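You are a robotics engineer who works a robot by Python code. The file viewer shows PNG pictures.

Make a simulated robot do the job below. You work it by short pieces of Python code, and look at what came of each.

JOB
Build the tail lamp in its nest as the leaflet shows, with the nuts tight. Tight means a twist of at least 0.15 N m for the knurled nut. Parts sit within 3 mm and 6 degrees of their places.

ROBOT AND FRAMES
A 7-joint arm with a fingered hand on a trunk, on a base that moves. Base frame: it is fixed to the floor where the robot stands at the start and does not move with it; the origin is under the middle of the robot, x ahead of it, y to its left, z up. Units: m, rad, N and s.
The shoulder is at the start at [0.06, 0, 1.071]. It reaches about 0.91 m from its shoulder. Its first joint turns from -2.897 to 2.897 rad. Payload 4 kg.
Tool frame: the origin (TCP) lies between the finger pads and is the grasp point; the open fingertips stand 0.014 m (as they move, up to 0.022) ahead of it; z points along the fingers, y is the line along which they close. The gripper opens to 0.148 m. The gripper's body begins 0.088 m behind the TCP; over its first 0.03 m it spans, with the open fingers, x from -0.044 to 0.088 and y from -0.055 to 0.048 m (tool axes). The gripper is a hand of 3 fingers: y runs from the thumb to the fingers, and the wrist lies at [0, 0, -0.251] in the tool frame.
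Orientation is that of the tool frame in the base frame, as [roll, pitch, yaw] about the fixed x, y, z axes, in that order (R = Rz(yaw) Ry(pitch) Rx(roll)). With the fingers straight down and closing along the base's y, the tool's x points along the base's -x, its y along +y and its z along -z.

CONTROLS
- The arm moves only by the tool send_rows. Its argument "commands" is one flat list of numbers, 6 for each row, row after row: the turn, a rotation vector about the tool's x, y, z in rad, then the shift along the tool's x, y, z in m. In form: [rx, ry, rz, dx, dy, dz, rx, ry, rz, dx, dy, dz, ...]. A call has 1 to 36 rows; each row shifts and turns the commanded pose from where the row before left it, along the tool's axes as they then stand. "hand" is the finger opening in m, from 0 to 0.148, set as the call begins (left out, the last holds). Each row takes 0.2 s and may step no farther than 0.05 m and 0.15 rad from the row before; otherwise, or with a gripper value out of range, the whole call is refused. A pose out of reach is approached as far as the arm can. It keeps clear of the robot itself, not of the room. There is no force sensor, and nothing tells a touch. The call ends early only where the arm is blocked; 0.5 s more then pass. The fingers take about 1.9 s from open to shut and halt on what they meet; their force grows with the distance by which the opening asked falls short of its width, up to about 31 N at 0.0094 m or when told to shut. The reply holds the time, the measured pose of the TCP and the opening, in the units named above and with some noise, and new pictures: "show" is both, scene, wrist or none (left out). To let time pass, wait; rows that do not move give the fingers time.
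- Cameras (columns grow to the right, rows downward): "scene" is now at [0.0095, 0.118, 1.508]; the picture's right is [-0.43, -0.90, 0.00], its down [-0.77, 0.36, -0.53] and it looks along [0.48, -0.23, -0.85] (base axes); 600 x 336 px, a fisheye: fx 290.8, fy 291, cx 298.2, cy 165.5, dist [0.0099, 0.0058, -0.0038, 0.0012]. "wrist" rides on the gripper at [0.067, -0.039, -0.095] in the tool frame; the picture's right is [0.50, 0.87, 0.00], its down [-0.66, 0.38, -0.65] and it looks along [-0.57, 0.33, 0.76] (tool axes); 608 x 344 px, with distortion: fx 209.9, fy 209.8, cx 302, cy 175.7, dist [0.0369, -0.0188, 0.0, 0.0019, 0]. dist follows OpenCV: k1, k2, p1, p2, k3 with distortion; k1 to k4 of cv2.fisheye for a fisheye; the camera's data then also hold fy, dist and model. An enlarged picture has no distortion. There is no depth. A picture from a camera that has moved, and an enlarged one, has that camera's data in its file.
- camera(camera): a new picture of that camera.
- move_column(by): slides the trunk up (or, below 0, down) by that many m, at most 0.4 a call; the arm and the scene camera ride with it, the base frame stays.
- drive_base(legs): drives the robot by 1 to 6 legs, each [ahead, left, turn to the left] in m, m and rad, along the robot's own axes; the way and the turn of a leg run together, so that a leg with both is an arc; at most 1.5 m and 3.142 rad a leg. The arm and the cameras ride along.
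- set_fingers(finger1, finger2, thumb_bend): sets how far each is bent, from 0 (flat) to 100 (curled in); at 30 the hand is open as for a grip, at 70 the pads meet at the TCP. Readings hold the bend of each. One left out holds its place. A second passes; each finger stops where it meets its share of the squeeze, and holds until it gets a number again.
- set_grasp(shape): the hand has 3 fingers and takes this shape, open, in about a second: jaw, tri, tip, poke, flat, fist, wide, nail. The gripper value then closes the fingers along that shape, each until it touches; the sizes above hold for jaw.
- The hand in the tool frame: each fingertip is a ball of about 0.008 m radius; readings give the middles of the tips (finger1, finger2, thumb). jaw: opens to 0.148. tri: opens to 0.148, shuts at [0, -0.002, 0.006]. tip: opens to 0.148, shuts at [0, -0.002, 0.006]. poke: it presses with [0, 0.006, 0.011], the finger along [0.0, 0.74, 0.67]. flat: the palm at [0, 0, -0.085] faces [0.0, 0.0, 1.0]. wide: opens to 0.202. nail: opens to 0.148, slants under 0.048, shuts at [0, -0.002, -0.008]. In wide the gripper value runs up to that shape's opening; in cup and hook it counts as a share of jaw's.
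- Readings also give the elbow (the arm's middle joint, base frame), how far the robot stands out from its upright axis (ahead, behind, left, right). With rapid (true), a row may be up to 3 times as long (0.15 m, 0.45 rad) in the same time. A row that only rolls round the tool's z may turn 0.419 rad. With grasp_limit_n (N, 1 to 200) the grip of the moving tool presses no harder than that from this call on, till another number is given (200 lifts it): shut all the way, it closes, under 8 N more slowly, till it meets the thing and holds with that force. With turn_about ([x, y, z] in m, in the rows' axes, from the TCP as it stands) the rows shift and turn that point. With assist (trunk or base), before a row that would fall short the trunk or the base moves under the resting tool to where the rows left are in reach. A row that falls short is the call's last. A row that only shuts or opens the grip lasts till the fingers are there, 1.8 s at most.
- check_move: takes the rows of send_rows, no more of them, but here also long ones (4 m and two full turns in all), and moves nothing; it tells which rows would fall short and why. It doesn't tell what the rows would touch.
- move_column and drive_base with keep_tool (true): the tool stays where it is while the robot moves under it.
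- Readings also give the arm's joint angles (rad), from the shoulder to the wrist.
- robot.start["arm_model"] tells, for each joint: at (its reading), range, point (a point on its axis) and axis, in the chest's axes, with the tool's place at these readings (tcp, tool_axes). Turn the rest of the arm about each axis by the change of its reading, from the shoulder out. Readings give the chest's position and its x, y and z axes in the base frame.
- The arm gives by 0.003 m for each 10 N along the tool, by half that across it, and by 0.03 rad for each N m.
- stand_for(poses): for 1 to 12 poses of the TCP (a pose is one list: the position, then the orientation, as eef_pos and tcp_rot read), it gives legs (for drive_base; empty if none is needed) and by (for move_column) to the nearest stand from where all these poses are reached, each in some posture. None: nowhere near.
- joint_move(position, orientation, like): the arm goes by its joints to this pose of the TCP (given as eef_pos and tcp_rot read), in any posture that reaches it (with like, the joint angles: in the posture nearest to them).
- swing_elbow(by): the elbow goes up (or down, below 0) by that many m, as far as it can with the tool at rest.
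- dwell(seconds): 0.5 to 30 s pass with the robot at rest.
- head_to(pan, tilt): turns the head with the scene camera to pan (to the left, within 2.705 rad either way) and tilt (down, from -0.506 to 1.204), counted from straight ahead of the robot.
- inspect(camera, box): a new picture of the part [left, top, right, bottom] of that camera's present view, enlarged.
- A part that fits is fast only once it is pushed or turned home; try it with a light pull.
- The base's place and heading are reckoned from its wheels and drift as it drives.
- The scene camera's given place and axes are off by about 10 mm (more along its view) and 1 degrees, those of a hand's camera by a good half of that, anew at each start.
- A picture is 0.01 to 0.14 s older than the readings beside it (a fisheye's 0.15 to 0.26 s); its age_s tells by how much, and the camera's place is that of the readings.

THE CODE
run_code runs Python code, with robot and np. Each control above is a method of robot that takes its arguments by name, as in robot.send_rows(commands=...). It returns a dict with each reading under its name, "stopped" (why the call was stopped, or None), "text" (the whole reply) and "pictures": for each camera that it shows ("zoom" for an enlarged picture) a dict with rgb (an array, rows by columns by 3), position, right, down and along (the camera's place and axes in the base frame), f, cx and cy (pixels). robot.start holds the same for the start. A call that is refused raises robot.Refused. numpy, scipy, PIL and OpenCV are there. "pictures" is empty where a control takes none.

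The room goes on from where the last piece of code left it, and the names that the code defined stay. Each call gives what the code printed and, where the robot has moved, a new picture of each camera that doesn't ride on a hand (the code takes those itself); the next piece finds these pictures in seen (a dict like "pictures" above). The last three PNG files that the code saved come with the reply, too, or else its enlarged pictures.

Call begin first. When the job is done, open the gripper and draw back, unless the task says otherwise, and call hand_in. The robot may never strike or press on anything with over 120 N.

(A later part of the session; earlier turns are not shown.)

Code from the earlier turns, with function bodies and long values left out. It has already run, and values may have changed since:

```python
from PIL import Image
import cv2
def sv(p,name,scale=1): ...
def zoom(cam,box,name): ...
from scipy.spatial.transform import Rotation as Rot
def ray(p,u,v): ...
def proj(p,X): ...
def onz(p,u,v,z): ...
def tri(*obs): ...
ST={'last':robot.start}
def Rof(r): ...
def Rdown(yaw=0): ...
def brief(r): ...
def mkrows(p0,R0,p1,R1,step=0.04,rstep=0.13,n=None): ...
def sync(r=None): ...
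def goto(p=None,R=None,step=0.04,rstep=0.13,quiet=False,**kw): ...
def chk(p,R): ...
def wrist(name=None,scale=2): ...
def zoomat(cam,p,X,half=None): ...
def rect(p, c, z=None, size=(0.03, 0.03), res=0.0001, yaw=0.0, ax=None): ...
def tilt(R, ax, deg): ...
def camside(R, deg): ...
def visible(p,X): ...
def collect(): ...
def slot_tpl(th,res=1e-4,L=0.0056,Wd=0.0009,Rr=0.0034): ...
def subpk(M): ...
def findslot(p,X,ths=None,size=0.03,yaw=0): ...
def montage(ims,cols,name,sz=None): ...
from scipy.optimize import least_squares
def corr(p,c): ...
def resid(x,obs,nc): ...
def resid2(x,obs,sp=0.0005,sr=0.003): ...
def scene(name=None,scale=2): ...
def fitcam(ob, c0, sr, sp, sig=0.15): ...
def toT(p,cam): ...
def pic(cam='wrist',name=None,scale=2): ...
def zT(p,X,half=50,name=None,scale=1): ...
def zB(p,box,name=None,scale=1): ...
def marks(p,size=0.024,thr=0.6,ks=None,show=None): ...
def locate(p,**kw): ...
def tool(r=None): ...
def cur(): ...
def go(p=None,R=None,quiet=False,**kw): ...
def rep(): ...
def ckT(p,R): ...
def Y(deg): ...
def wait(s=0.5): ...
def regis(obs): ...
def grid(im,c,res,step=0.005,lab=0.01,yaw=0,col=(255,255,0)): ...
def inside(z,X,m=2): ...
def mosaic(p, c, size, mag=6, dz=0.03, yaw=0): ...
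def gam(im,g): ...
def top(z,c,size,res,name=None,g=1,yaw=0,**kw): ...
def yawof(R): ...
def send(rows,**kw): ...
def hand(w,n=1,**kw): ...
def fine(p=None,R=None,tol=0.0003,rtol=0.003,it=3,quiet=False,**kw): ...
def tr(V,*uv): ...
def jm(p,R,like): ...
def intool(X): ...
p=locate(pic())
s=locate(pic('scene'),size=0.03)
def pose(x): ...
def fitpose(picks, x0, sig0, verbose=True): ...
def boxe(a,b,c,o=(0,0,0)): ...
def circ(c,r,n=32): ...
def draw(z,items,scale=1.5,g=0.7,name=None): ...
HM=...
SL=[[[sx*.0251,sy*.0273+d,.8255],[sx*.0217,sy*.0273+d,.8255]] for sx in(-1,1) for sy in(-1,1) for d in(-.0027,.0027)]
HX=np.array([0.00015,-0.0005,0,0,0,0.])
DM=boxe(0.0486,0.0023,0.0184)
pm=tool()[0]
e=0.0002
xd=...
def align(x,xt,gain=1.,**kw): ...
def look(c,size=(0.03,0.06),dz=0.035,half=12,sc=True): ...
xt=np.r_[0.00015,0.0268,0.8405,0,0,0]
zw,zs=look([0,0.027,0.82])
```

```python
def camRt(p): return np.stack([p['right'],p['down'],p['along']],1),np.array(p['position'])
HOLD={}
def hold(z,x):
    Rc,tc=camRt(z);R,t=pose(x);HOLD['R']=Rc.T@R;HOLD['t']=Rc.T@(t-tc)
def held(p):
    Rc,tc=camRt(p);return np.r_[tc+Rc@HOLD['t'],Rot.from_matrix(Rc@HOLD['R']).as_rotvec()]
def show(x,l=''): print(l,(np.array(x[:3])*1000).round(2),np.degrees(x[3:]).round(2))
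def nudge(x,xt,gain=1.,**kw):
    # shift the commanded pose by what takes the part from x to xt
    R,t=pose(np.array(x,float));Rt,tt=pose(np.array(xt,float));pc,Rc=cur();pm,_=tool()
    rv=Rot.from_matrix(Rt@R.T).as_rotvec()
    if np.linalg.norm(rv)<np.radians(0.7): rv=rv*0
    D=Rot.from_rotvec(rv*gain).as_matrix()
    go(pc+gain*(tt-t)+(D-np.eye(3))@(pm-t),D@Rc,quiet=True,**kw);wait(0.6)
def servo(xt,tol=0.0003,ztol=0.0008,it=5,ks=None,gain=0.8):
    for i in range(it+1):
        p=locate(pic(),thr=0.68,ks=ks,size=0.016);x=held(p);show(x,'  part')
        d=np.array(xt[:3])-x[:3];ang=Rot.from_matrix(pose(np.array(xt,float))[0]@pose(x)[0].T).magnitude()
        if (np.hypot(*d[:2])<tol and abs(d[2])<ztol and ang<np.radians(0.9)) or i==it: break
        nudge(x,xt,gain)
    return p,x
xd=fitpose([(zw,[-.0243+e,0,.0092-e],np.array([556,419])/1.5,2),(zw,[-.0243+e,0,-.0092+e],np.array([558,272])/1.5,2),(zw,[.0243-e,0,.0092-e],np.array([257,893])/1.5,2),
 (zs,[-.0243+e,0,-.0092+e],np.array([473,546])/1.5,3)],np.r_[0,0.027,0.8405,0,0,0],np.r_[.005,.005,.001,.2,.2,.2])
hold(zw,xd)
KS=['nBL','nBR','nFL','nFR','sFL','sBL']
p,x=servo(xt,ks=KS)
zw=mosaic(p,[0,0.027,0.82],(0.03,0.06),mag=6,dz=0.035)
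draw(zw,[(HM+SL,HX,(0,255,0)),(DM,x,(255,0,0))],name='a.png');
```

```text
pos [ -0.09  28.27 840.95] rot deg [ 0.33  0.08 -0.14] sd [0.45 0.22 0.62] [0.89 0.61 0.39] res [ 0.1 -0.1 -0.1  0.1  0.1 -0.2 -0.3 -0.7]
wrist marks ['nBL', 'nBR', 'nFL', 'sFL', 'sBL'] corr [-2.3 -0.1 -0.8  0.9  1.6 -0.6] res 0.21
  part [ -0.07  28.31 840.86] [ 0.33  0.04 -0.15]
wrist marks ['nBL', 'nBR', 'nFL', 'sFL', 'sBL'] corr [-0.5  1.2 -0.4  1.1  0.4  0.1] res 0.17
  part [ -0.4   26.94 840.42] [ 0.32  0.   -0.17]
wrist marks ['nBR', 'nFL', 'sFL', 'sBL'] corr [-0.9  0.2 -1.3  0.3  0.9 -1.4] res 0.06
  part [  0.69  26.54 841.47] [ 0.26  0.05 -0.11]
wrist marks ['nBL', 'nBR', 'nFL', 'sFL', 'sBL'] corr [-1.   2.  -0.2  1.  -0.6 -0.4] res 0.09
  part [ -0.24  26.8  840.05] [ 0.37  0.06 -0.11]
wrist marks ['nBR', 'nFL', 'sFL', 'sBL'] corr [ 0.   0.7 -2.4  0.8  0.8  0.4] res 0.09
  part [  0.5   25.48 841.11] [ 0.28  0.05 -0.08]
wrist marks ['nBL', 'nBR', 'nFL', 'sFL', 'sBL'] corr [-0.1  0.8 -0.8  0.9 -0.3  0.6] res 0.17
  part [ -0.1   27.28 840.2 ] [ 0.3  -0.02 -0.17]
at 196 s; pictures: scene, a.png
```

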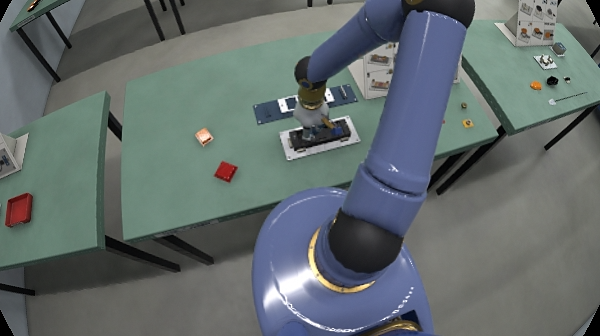

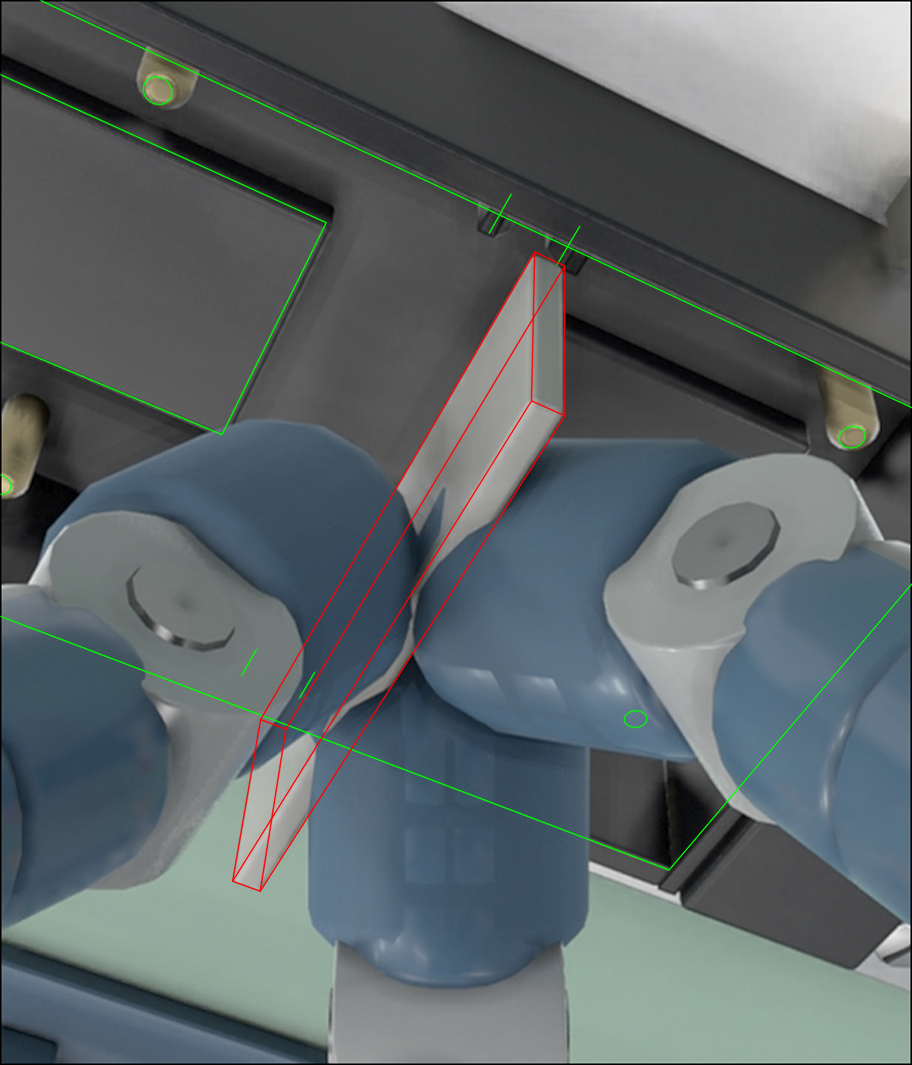

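```python
def step(d,c=None,size=(0.03,0.06),dz=0.035,items=None,ks=None,scale=1.0,st=0.002):
    go(cur()[0]+d,step=st,quiet=True);wait(0.6);rep()
    p=locate(pic(),thr=0.68,ks=ks,size=0.016);x=held(p);show(x,'  part')
    z=mosaic(p,c,size,mag=6,dz=dz);return x,z,draw(z,[(HM+SL,HX,(0,255,0)),(items,x,(255,0,0))],scale=scale)
x,z,i1=step([0.0001,-0.0003,-0.003],[0,0.027,0.815],items=DM,ks=KS)
x,z,i2=step([0,0,-0.003],[0,0.027,0.815],items=DM,ks=KS)
montage([i1,i2],2,'a.png')
```

```text
t 196.9 T [-0.0017  0.0288  0.8494] err [-0.3 -1.   1.5] rot [2. 1. 2.] w 0.003 bend [71.0, 71.0, 69.0] j7 -0.611
wrist marks ['nBL', 'nBR', 'nFL', 'sFL', 'sBL'] corr [-0.2  1.1 -1.  -0.3 -0.3 -0.7] res 0.16
  part [  0.09  26.95 837.26] [ 0.38  0.06 -0.15]
t 198.1 T [-0.0032  0.0296  0.8467] err [-1.8 -0.2  1.8] rot [2. 1. 2.] w 0.003 bend [71.0, 71.0, 69.0] j7 -0.6
wrist marks ['nBL', 'nBR', 'nFL', 'sFL', 'sBL'] corr [ 0.3  1.4  0.3 -0.4 -0.8 -0.6] res 0.25
  part [ -0.7   27.19 834.65] [ 0.4   0.08 -0.12]
at 198 s; pictures: scene, a.png
```

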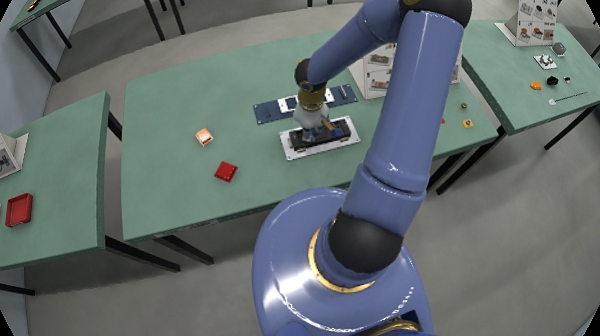

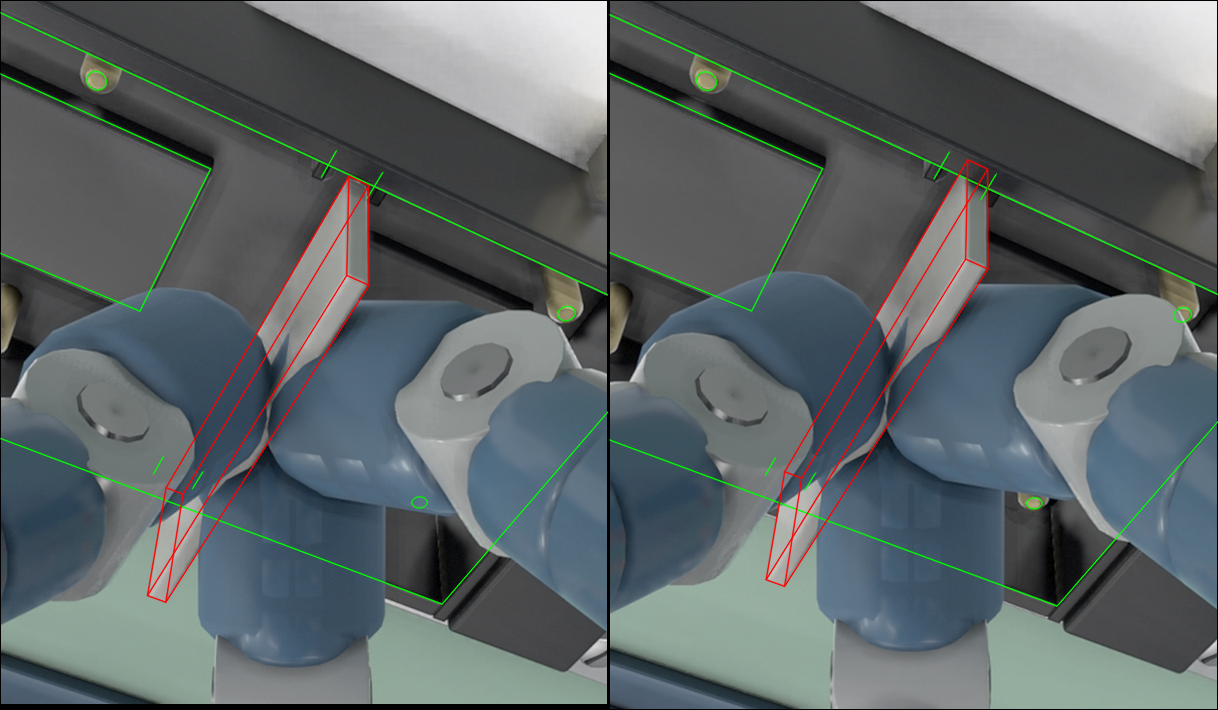

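```python
x,z,i1=step([0.0007,-0.0003,-0.005],[0,0.027,0.81],items=DM,ks=KS)
x,z,i2=step([0.00015-x[0],0.0268-x[1],-0.005]*np.array([.6,.6,1]),[0,0.027,0.81],items=DM,ks=KS)
montage([i1,i2],2,'a.png')
```

```text
t 199.6 T [-0.0021  0.029   0.8404] err [-1.4 -0.5  0.5] rot [2. 1. 2.] w 0.0027 bend [71.0, 71.0, 69.0] j7 -0.583
wrist marks ['nBR', 'nFL', 'sFL', 'sBL'] corr [ 0.3  2.  -3.1  0.5 -0.8  0.4] res 0.09
  part [  0.38  27.75 828.99] [ 0.36  0.03 -0.15]
t 201.2 T [-0.0027  0.0304  0.8345] err [-1.9  1.5 -0.4] rot [2. 1. 2.] w 0.0028 bend [71.0, 71.0, 69.0] j7 -0.564
wrist marks ['nFL', 'sFL', 'sBL'] corr [-0.4  0.2  0.1  0.3  0.  -0.2] res 0.03
  part [ -0.    27.13 822.57] [ 0.38  0.06 -0.17]
at 201 s; pictures: scene, a.png
```

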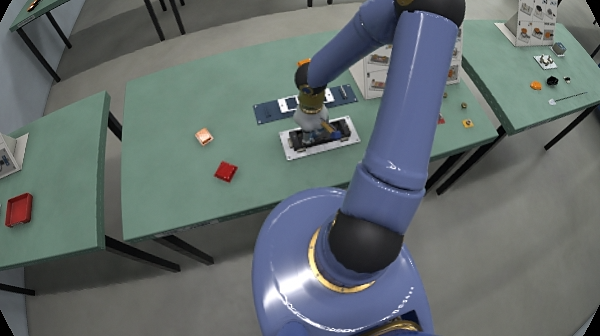

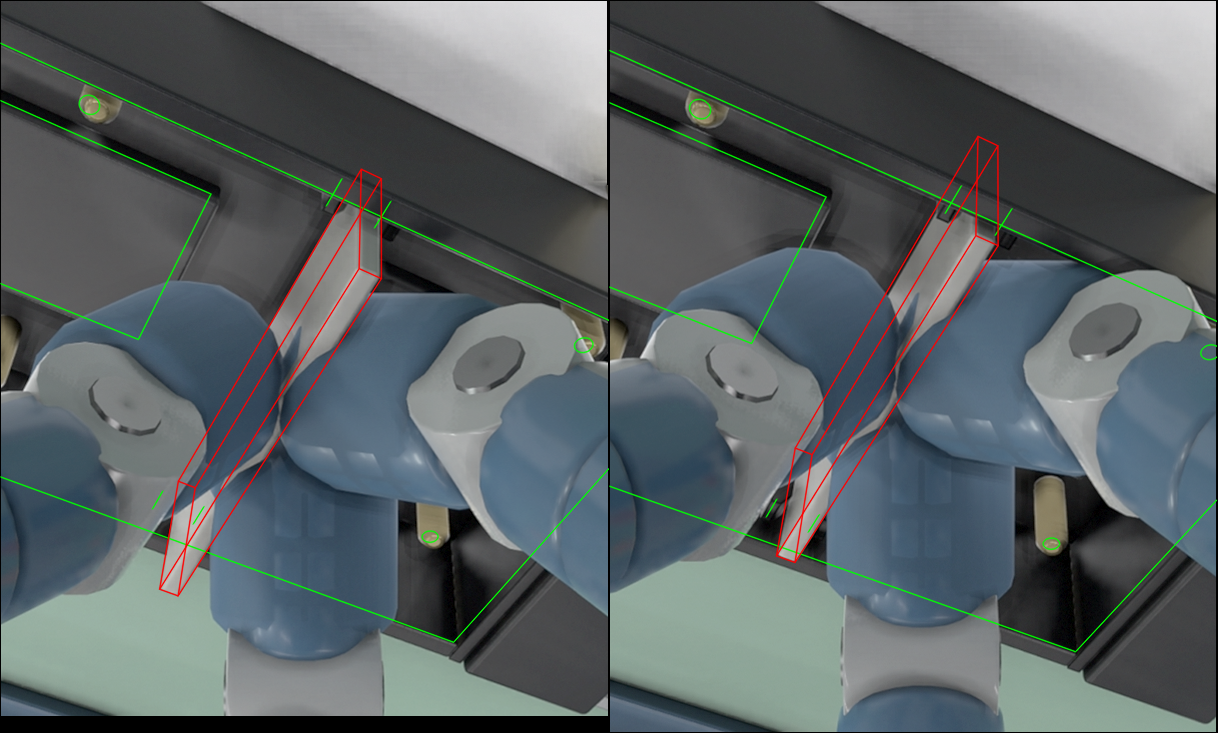

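```python
go(cur()[0]+[0,0,-0.002],step=0.001);wait()
hand(0.012);wait();print(ST['last']['fingertips'])
go(cur()[0]+[0,0,0.016],step=0.004);go(cur()[0]+[0,0,0.03],step=0.015);hand(0.06)
go([0.01,0.027,0.88],Y(-30));wait()
p=locate(pic(),thr=0.68);z=mosaic(p,[0,0.027,0.81],(0.06,0.06),mag=6,dz=0.025)
draw(z,[(HM+SL,HX,(0,255,0)),(DM,np.r_[0.00015,0.0268,0.8202,0,0,0],(255,0,0))],name='a.png');
```

```text
t 201.7 T [-0.0004  0.0292  0.8343] err [0.4 0.2 1.4] rot [2. 1. 2.] w 0.0024 bend [71.0, 71.0, 69.0] j7 -0.567
[[0.0094, 0.0061, 0.0053], [-0.0091, 0.0068, 0.0048], [-0.0006, -0.0143, 0.0062]]
t 205.1 T [-0.0012  0.0292  0.8501] err [-0.4  0.3  1.2] rot [2. 1. 2.] w 0.013 bend [67.0, 67.0, 66.0] j7 -0.618
t 205.9 T [-0.001   0.0292  0.8799] err [-0.2  0.2  1. ] rot [-1. -4.  4.] w 0.013 bend [67.0, 67.0, 66.0] j7 -0.71
t 208.1 T [0.01   0.0265 0.8803] err [ 0.  -0.5  0.3] rot [-2. -1. -3.] w 0.0596 bend [54.0, 54.0, 54.0] j7 -0.438
wrist marks ['nFL', 'nFR', 'sBL'] corr [-0.4  1.9 -0.2  0.  -0.7 -0.4] res 0.05
at 209 s; pictures: scene, a.png
```

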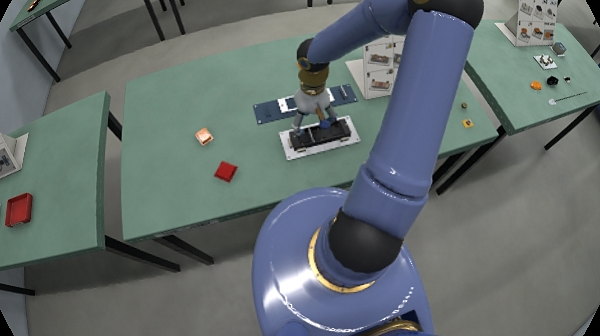

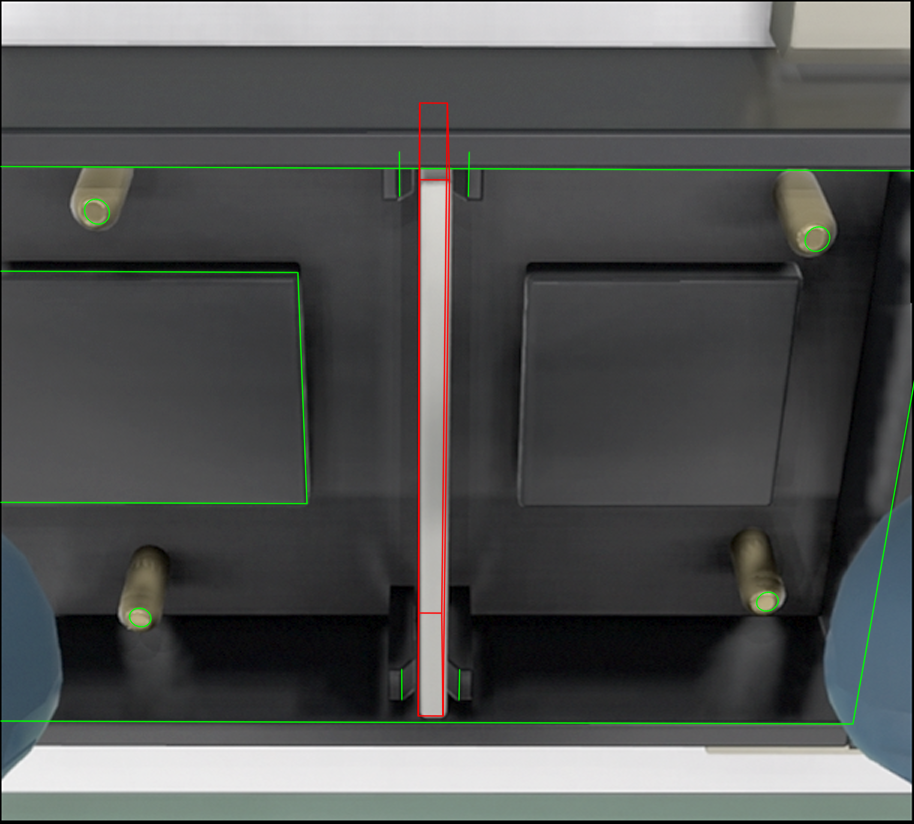

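```python
go([0.05,0.0,0.95],Y(-120));wait()
p=pic('wrist','w.png');s=pic('scene','s.png');print(ST['last']['elbow'])
```

```text
t 211.6 T [0.05   0.0007 0.9515] err [0.  0.7 1.5] rot [-7.  1.  4.] w 0.0596 bend [54.0, 54.0, 54.0] j7 0.675
[0.3002, -0.1099, 1.411]
at 212 s; pictures: scene, w.png, s.png
```

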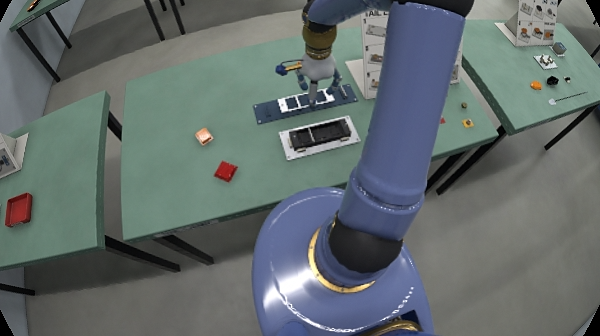

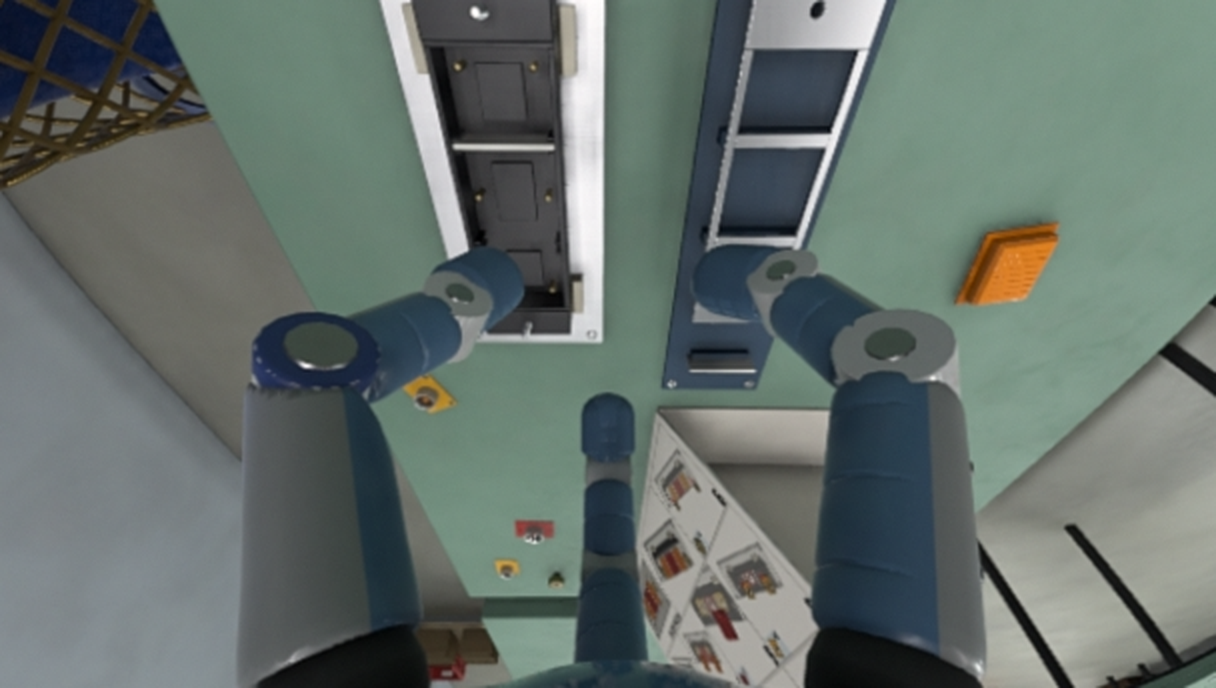

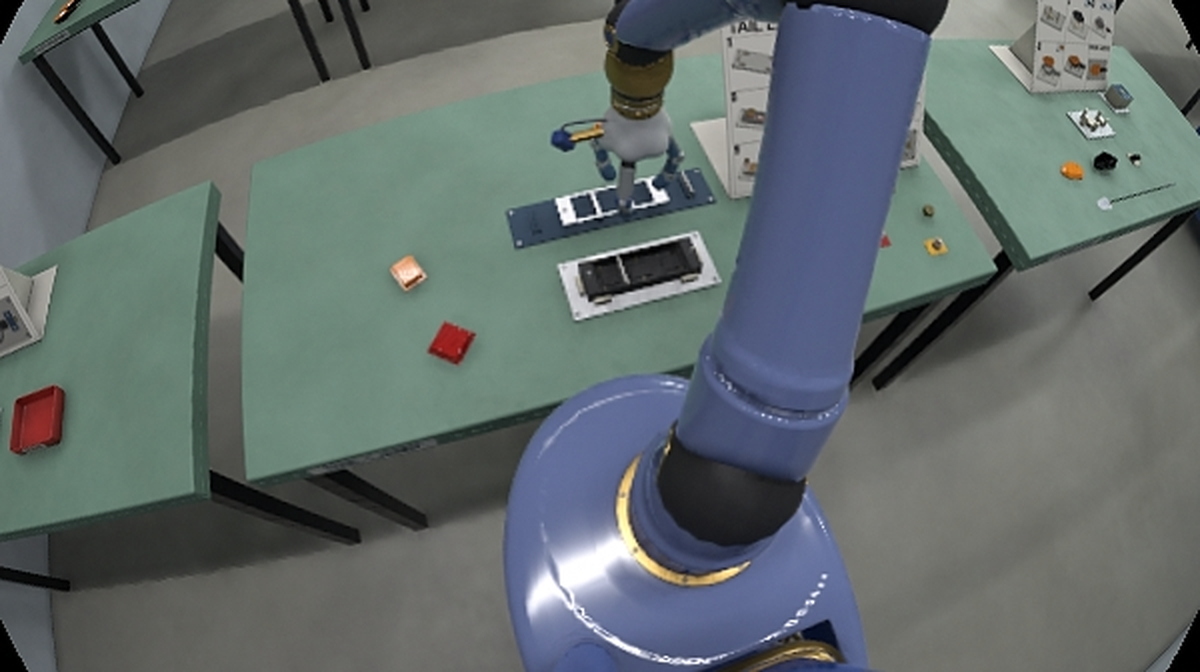

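```python
a=onz(p,657/2,407/2,0.80);b=onz(p,828/2,409/2,0.80);print(a,b,onz(s,731/2,198/2,0.8),onz(s,691/2,124/2,0.8),onz(s,918/2,166/2,0.8))
def ony(p,u,v,y): o,d=ray(p,u,v);return o+d*(y-o[1])/d[1]
print(ony(s,722/2,24/2,a[1]),ony(p,810/2,584/2,a[1]))
```

```text
[ 0.098  -0.1965  0.8   ] [ 0.2491 -0.198   0.8   ] [ 0.1049 -0.1987  0.8   ] [ 0.29   -0.2001  0.8   ] [ 0.0962 -0.6128  0.8   ]
[ 0.2371 -0.1965  1.0599] [ 0.1785 -0.1965  0.9446]
at 212 s; pictures: none, as the robot has not moved
```

```python
hand(0.03)
go([0.06,-0.08,0.93],Y(-180))
fine([0.1396,-0.1296-0.004,0.86],Y(-180),it=1,step=0.02)
fine([0.1396,-0.1296-0.004,0.845],Y(-180),it=1,step=0.01);print(ST['last']['joint angles'],ST['last']['elbow'])
p=pic('wrist','w.png');z=mosaic(p,[0.14,-0.13,0.805],(0.03,0.06),mag=5,dz=0.02)
top(z,[0.14,-0.13,0.8224],(0.05,0.07),0.0001,'a.png');pl=locate(p,thr=0.68)
```

```text
t 215.9 T [ 0.0589 -0.0812  0.9308] err [-1.1 -1.2  0.8] rot [-1. -3.  2.] w 0.0304 bend [62.0, 62.0, 62.0] j7 1.393
it 1 t 219.1 T [ 0.1398 -0.1333  0.8604] err [0.2 0.3 0.4] rot [-2. -2. -5.] w 0.0304 bend [62.0, 62.0, 62.0] j7 1.342
it 1 t 221.6 T [ 0.1392 -0.1332  0.8464] err [-0.4  0.4  1.4] rot [-0.  4.  1.] w 0.0304 bend [62.0, 62.0, 62.0] j7 1.335
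[0.52, 0.949, 0.202, 1.419, -0.23, 0.799, 1.335] [0.3791, -0.1722, 1.2984]
wrist marks ['nBR', 'sFR'] corr [ 0.5 -4.4  0.1 -0.9 -0.5 -2. ] res 0.08
at 222 s; pictures: scene, w.png, a.png
```

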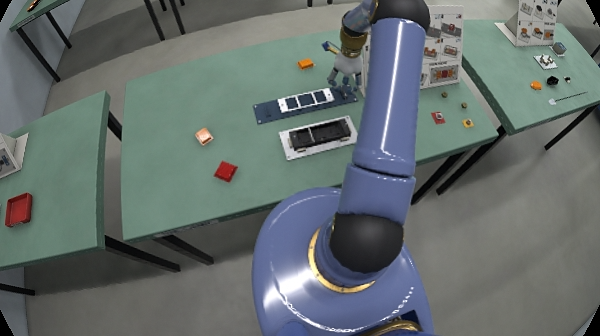

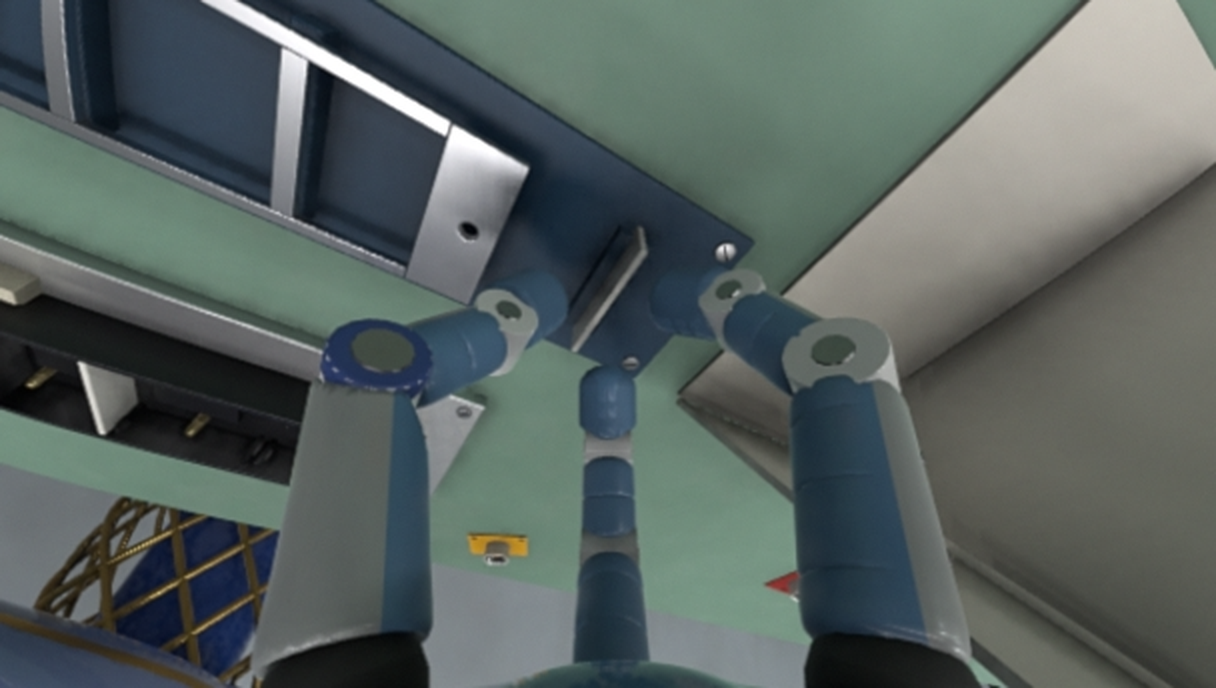

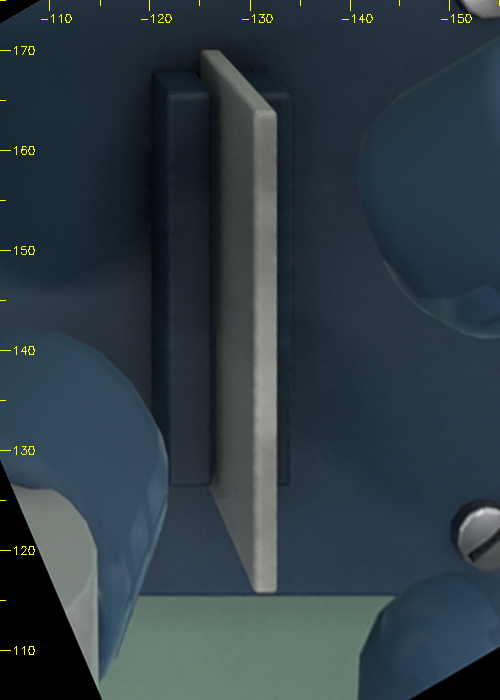

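```python
fine([0.140,-0.1345,0.8250],Y(-180),step=0.007,it=2)
hand(0.016);wait()
a=zT(pic(),[0.14,-0.13,0.82],100)
hand(0.0,grasp_limit_n=7);wait();rep();print(ST['last']['fingertips'])
b=zT(pic(),[0.14,-0.13,0.82],100)
go(cur()[0]+[0,0,0.015],step=0.004);go(cur()[0]+[0,0,0.028],step=0.012);wait();print(ST['last']['fingertips'])
c=zT(pic(),tool()[0]-[0,0,0.005],100)
montage([a['rgb'],b['rgb'],c['rgb']],2,'c.png')
go([0.0,-0.031,0.868],step=0.025)
fine([0.0,-0.031,0.854],it=1,step=0.008)
zw,zs=look([0,-0.027,0.82])
draw(zw,[(HM+SL,HX,(0,255,0))],name='a.png');draw(zs,[(HM+SL,HX,(0,255,0))],name='b.png');print(ST['last']['fingertips'])
```

```text
it 2 t 225.2 T [ 0.1397 -0.1337  0.8241] err [-0.3  0.8 -0.9] rot [-1. -5.  2.] w 0.0304 bend [62.0, 62.0, 62.0] j7 1.358
t 228.5 T [ 0.1404 -0.135   0.8252] err [ 0.4 -0.5  0.2] rot [-1. -5.  2.] w 0.0034 bend [70.0, 70.0, 69.0] j7 1.358
[[0.0054, 0.0033, 0.005], [-0.0062, 0.0034, 0.0051], [0.0003, -0.0097, 0.0063]]
t 229.8 T [ 0.1391 -0.1352  0.8402] err [-0.9 -0.7  0.2] rot [-1. -5.  2.] w 0.0029 bend [70.0, 70.0, 69.0] j7 1.353
t 230.7 T [ 0.1403 -0.1346  0.8679] err [ 0.3 -0.1 -0.1] rot [-1. -5.  2.] w 0.0031 bend [70.0, 71.0, 69.0] j7 1.342
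[[0.0054, 0.0033, 0.005], [-0.0062, 0.0034, 0.0051], [0.0003, -0.0097, 0.0063]]
t 233.0 T [-0.0016 -0.0321  0.8652] err [-1.6 -1.1 -2.8] rot [-3. -6. -1.] w 0.0031 bend [70.0, 71.0, 69.0] j7 1.532
it 1 t 235.1 T [-0.0001 -0.0325  0.8522] err [-0.1 -1.5 -1.8] rot [1. 3. 2.] w 0.0031 bend [70.0, 71.0, 69.0] j7 1.538
wrist marks ['nBR', 'nFL'] corr [ 0.2 -2.   0.9 -0.4  0.1 -0.8] res 0.01
scene marks ['nBL', 'nFL', 'sFL', 'sBL', 'sFR'] corr [-1.8  0.8 -0.8 -1.2 -0.6 -2.2] res 0.16
[[0.0054, 0.0033, 0.005], [-0.0062, 0.0034, 0.0051], [0.0003, -0.0097, 0.0063]]
at 235 s; pictures: scene, c.png, a.png, b.png
```

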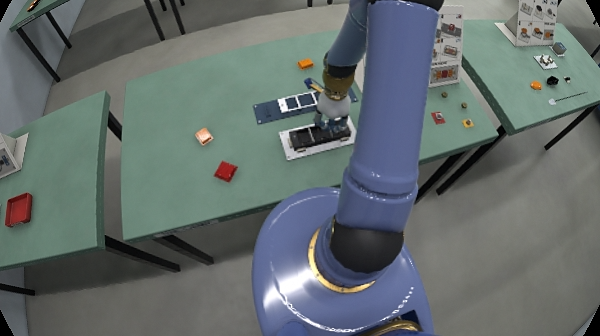

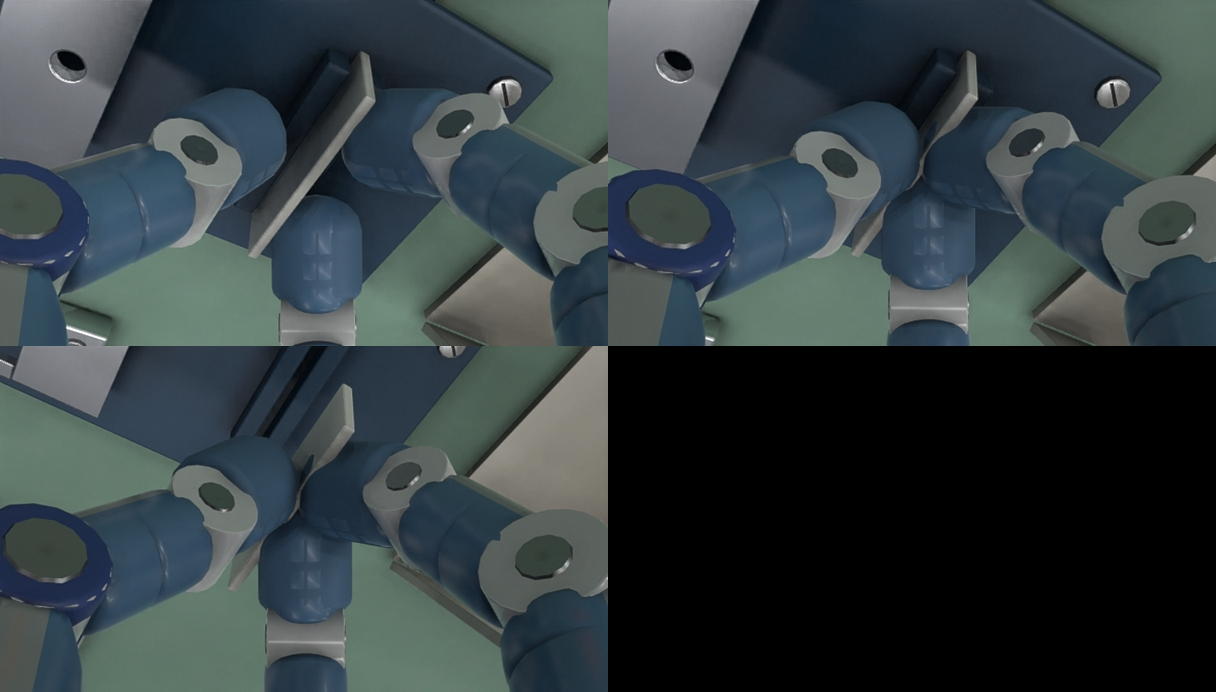

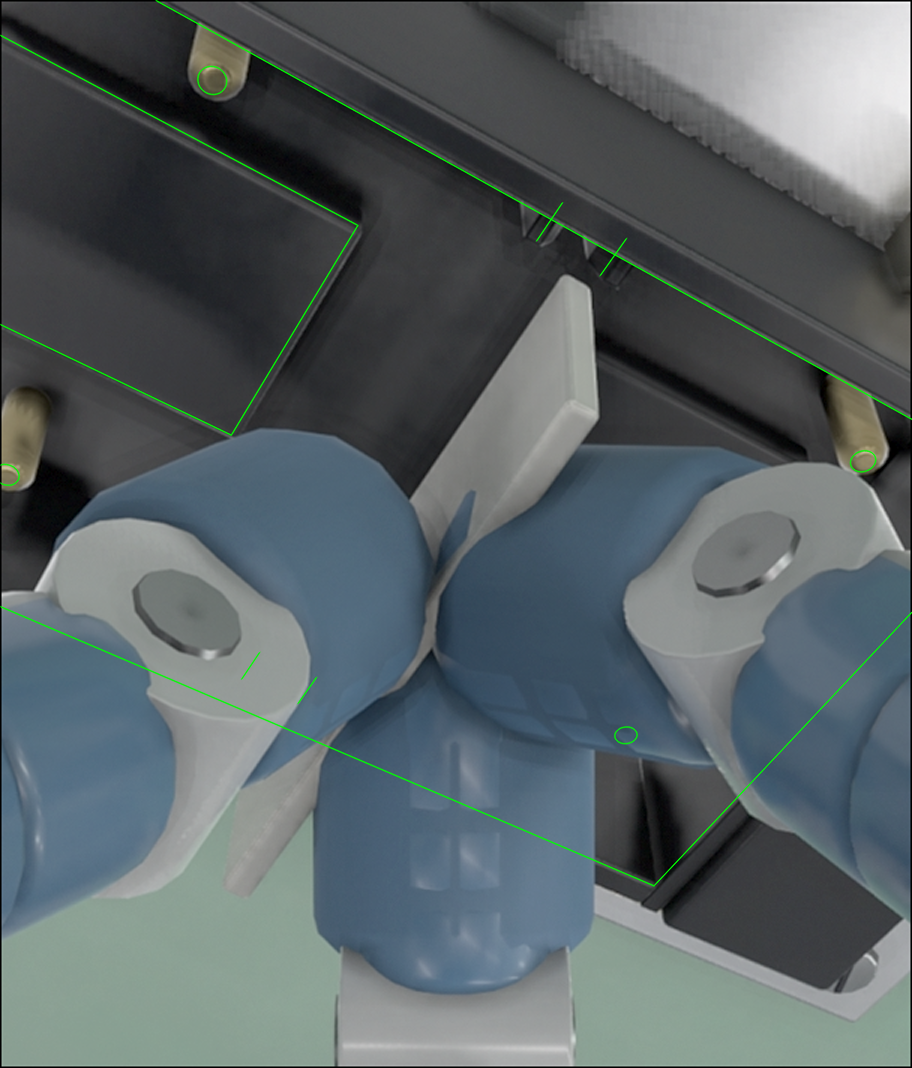

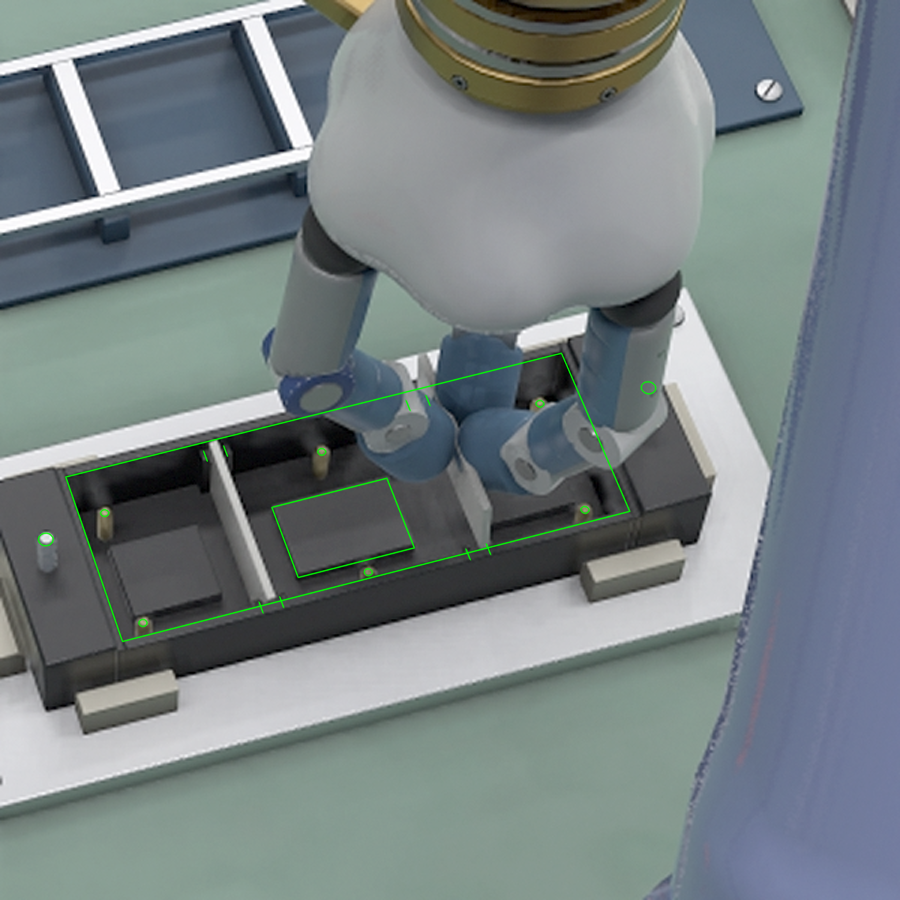

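```python
PIN={'Ln':(-0.0169,0.05875,0.8212,0.001),'Lf':(0.0169,0.05875,0.8212,0.001),'Rn':(-0.0169,-0.05875,0.8212,0.001),'Rf':(0.0169,-0.05875,0.8212,0.001),'Mn':(-0.01885,0,0.8212,0.001),'Mf':(0.01885,0,0.8212,0.001),
     'SL':(0,0.07885,0.8436,0.0018),'SR':(0,-0.07885,0.8436,0.0018)}
def hpt(v): R,t=pose(HX);return R@np.array(v[:3])+t
def findcirc(z,X,r,srch=0.002,res=0.00005,sign=0,arc=None,blur=1.2):
    sz=2*(r+srch)+0.001;im=rect(z,X,size=(sz,sz),res=res);g=cv2.GaussianBlur(np.log(im.astype(np.float32).mean(2)+15),(0,0),blur)
    gx=cv2.Sobel(g,cv2.CV_32F,1,0)/8;gy=cv2.Sobel(g,cv2.CV_32F,0,1)/8;mg=np.hypot(gx,gy)+0.008
    n=im.shape[0];c=(n-1)/2;k=int(srch/res);a=np.arange(-k,k+1,dtype=np.float32);U,V=np.meshgrid(a+c,a+c);M=np.zeros_like(U);ang=np.linspace(0,2*np.pi,48,endpoint=False) if arc is None else np.radians(np.linspace(*arc,36))
    for t in ang:
        u=(U+r/res*np.cos(t)).astype(np.float32);v=(V+r/res*np.sin(t)).astype(np.float32)
        d=cv2.remap(((gx*np.cos(t)+gy*np.sin(t))/mg).astype(np.float32),u,v,cv2.INTER_LINEAR)
        M+=d*d if sign==0 else np.maximum(sign*d,0)**2
    x,y,s=subpk(M/len(ang));x-=k;y-=k
    im=gam(im,0.7).copy();cv2.circle(im,(int((c+x)*8),int((c+y)*8)),int(r/res*8),(255,0,0),1,cv2.LINE_AA,3)
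    return np.array(X)+[-y*res,-x*res,0],s,im
def pinmarks(p,pins,srch=0.002,thr=0.42,show=None):
    ob=[];ims=[]
    for k in pins:
        X=hpt(PIN[k]);u,v=proj(p,X)[0]
        if not(6<u<602 and 5<v<320): continue
        z=zT(p,X,50 if p['cam']=='wrist' else 25);Xw,s_,im=findcirc(z,X,PIN[k][3],srch)
        im=cv2.resize(im,(150,150));cv2.putText(im,'%s %.2f'%(k,s_),(3,14),0,0.5,(255,255,0),1);ims.append(im)
        if s_>thr: ob.append((z,proj(z,Xw)[0],X,k,Xw))
    if show and ims: montage(ims,8,show)
    return ob
LOC={'pins':[],'ks':None}
def loc2(p=None,show=None,verbose=True):
    p=p or pic()
    ob=marks(p,thr=0.68,ks=LOC['ks'],size=0.018)
    c=np.zeros(6)
    if ob: c,rr=fitcam([o[:3] for o in ob],np.zeros(6),0.0025,0.001,sig=0.2)
    q=corr(p,c);q['dc']=c
    ob2=pinmarks(q,LOC['pins'],srch=0.0015,show=show)
    un=lambda z:dict(z,**{k:p[k] for k in('position','right','down','along')})
    allob=[(un(o[0]),o[1],o[2]) for o in ob+ob2*2]
    if not allob: print('no marks');return p
    c,rr=fitcam(allob,np.zeros(6),0.0025,0.001,sig=0.15)
    if verbose: print('  marks',[o[3] for o in ob+ob2],'corr',(c*1000).round(1),'res',np.hypot(*rr.reshape(-1,2).T)[:len(ob+ob2)].round(2))
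    q=corr(p,c);q['dc']=c;return q
LOC.update(pins=list(PIN),ks=['nBL','nBR','nFL','nFR'])
p=loc2(show='c.png')
zw=dict(zw,**{k:p[k] for k in('position','right','down','along')})
xd=fitpose([(zw,[.0243-e,0,.0092-e],np.array([583,409])/1.5,2),(zw,[.0243-e,0,-.0092+e],np.array([575,281])/1.5,2),(zw,[-.0243+e,0,.0092-e],np.array([237,892])/1.5,2),
 (zs,[-.0243+e,0,.0092-e],np.array([487,505])/1.5,2),(zs,[-.0243+e,0,-.0092+e],np.array([487,547])/1.5,2),(zs,[.0243-e,0,.0092-e],np.array([422,354])/1.5,2)],np.r_[0,-0.028,0.841,0,0,0],np.r_[.005,.005,.002,.2,.2,.2])
hold(zw,xd)
draw(zw,[(HM+SL,HX,(0,255,0)),(DM,xd,(255,0,0))],name='a.png');draw(zs,[(HM+SL,HX,(0,255,0)),(DM,xd,(255,0,0))],name='b.png');
```

```text
marks ['nBR', 'nFL', 'Ln', 'Lf', 'Rf', 'Mn', 'Mf', 'SL'] corr [-2.9 -0.1  1.2 -0.9 -0.5 -1. ] res [0.12 0.06 0.39 0.2  0.29 0.3  0.17 0.38]
pos [ -1.42 -27.08 839.84] rot deg [-3.31  1.66  0.45] sd [0.25 0.19 0.39] [0.85 0.61 0.37] res [-0.1 -0.2  0.1  0.5  0.5  0.2 -0.4  0.6 -1.3 -0.2 -0.5  0.1]
at 235 s; pictures: c.png, a.png, b.png
```

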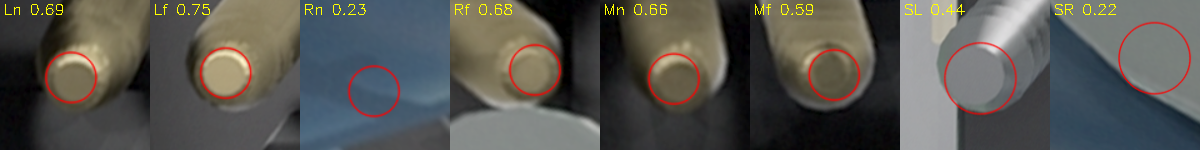

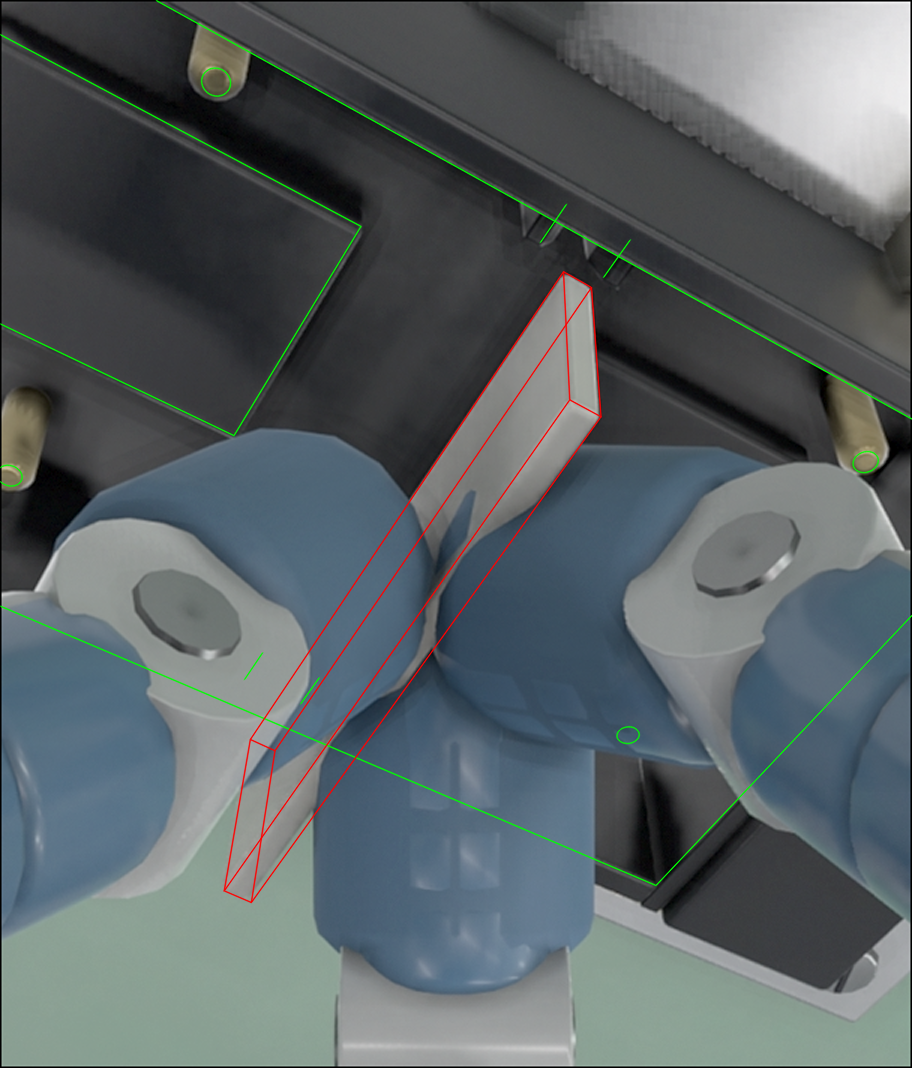

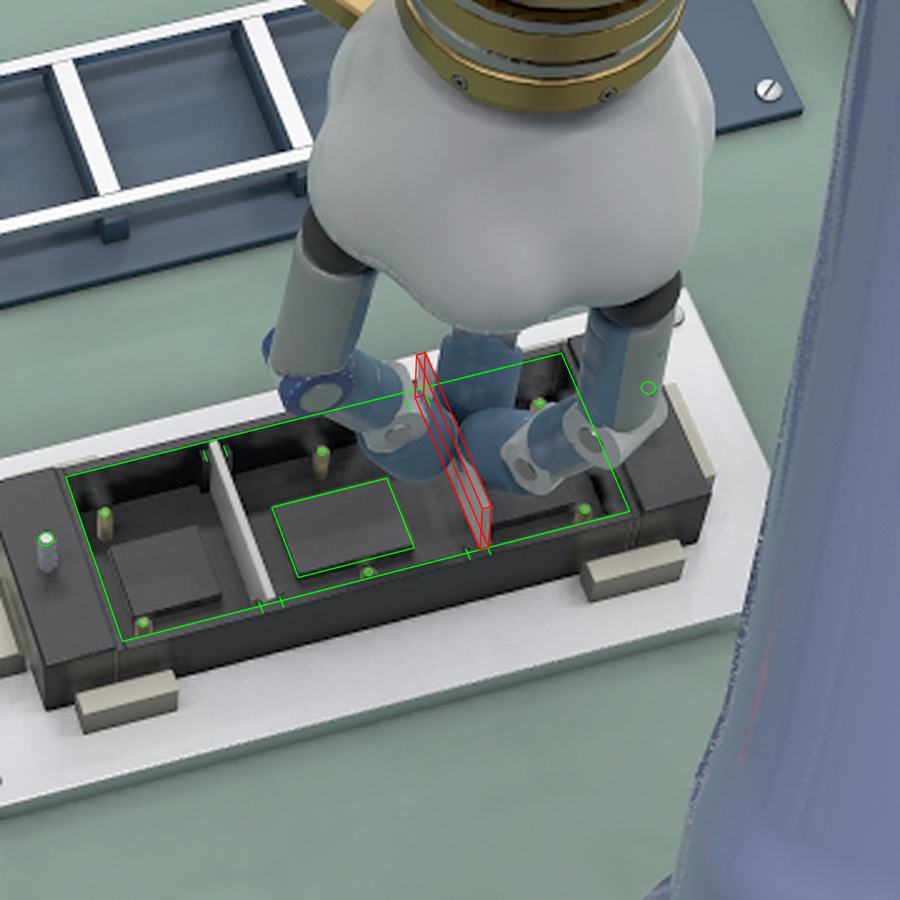

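```python
PIN['SL']=(0,0.07885,0.8436,0.0016);PIN['SR']=(0,-0.07885,0.8436,0.0016)
def servo(xt,tol=0.0003,ztol=0.0008,it=5,gain=0.8,verbose=False):
    for i in range(it+1):
        p=loc2(verbose=verbose);x=held(p);show(x,'  part')
        d=np.array(xt[:3])-x[:3];ang=Rot.from_matrix(pose(np.array(xt,float))[0]@pose(x)[0].T).magnitude()
        if (np.hypot(*d[:2])<tol and abs(d[2])<ztol and ang<np.radians(0.9)) or i==it: break
        nudge(x,xt,gain if np.linalg.norm(d)<0.003 and ang<0.03 else 1.)
    return p,x
def step(d,c=None,size=(0.03,0.06),dz=0.035,items=None,scale=1.0,st=0.002):
    go(cur()[0]+d,step=st,quiet=True);wait(0.6);rep()
    p=loc2();x=held(p);show(x,'  part')
    z=mosaic(p,c,size,mag=6,dz=dz);return x,z,draw(z,[(HM+SL,HX,(0,255,0)),(items,x,(255,0,0))],scale=scale)
LOC.update(pins=['Ln','Lf','Rf','Mn','Mf','Rn'],ks=['nBR','nFL'])
xt=np.r_[0.00015,-0.0279,0.8408,0,0,0]
p,x=servo(xt,tol=0.00035,it=6)
x,z,i1=step(np.r_[(xt-x)[:2]*0.6,-0.0035],[0,-0.027,0.815],items=DM)
x,z,i2=step(np.r_[(xt-x)[:2]*0.6,-0.003],[0,-0.027,0.815],items=DM)
montage([i1,i2],2,'a.png')
```

```text
part [ -1.62 -27.28 839.61] [-3.14  1.44  0.4 ]
  part [ -0.14 -27.   841.49] [ 0.04 -0.1  -0.15]
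  part [ -0.13 -27.02 841.56] [ 0.03 -0.14 -0.17]
  part [  1.12 -27.34 841.06] [ 0.09 -0.07 -0.07]
  part [  0.76 -28.24 840.73] [ 0.07 -0.06 -0.11]
  part [  0.76 -28.26 840.77] [ 0.06 -0.07 -0.12]
  part [ -0.33 -27.91 840.38] [ 0.09 -0.18 -0.17]
t 242.7 T [ 0.0009 -0.0329  0.8502] err [0.5 0.7 0.1] rot [2. 3. 1.] w 0.0031 bend [70.0, 71.0, 68.0] j7 1.459
  marks ['nBR', 'nFL', 'Ln', 'Lf', 'Mn', 'Mf', 'Rn'] corr [ 4.3 -0.6 -0.6 -0.8  0.2  0.9] res [0.2  0.17 0.17 0.05 0.32 0.32 0.12]
  part [ -0.02 -28.   837.39] [ 0.14 -0.15 -0.07]
t 243.9 T [ 0.0013 -0.0338  0.8472] err [ 0.8 -0.2  0.1] rot [2. 3. 1.] w 0.0031 bend [70.0, 71.0, 68.0] j7 1.461
  marks ['nBR', 'nFL', 'Ln', 'Lf', 'Mn', 'Mf', 'Rn'] corr [ 7.  -2.1 -2.  -0.   0.8 -0. ] res [0.19 0.21 0.19 0.11 0.28 0.11 0.12]
  part [  0.94 -28.37 834.19] [ 0.2  -0.24 -0.11]
at 244 s; pictures: scene, a.png
```

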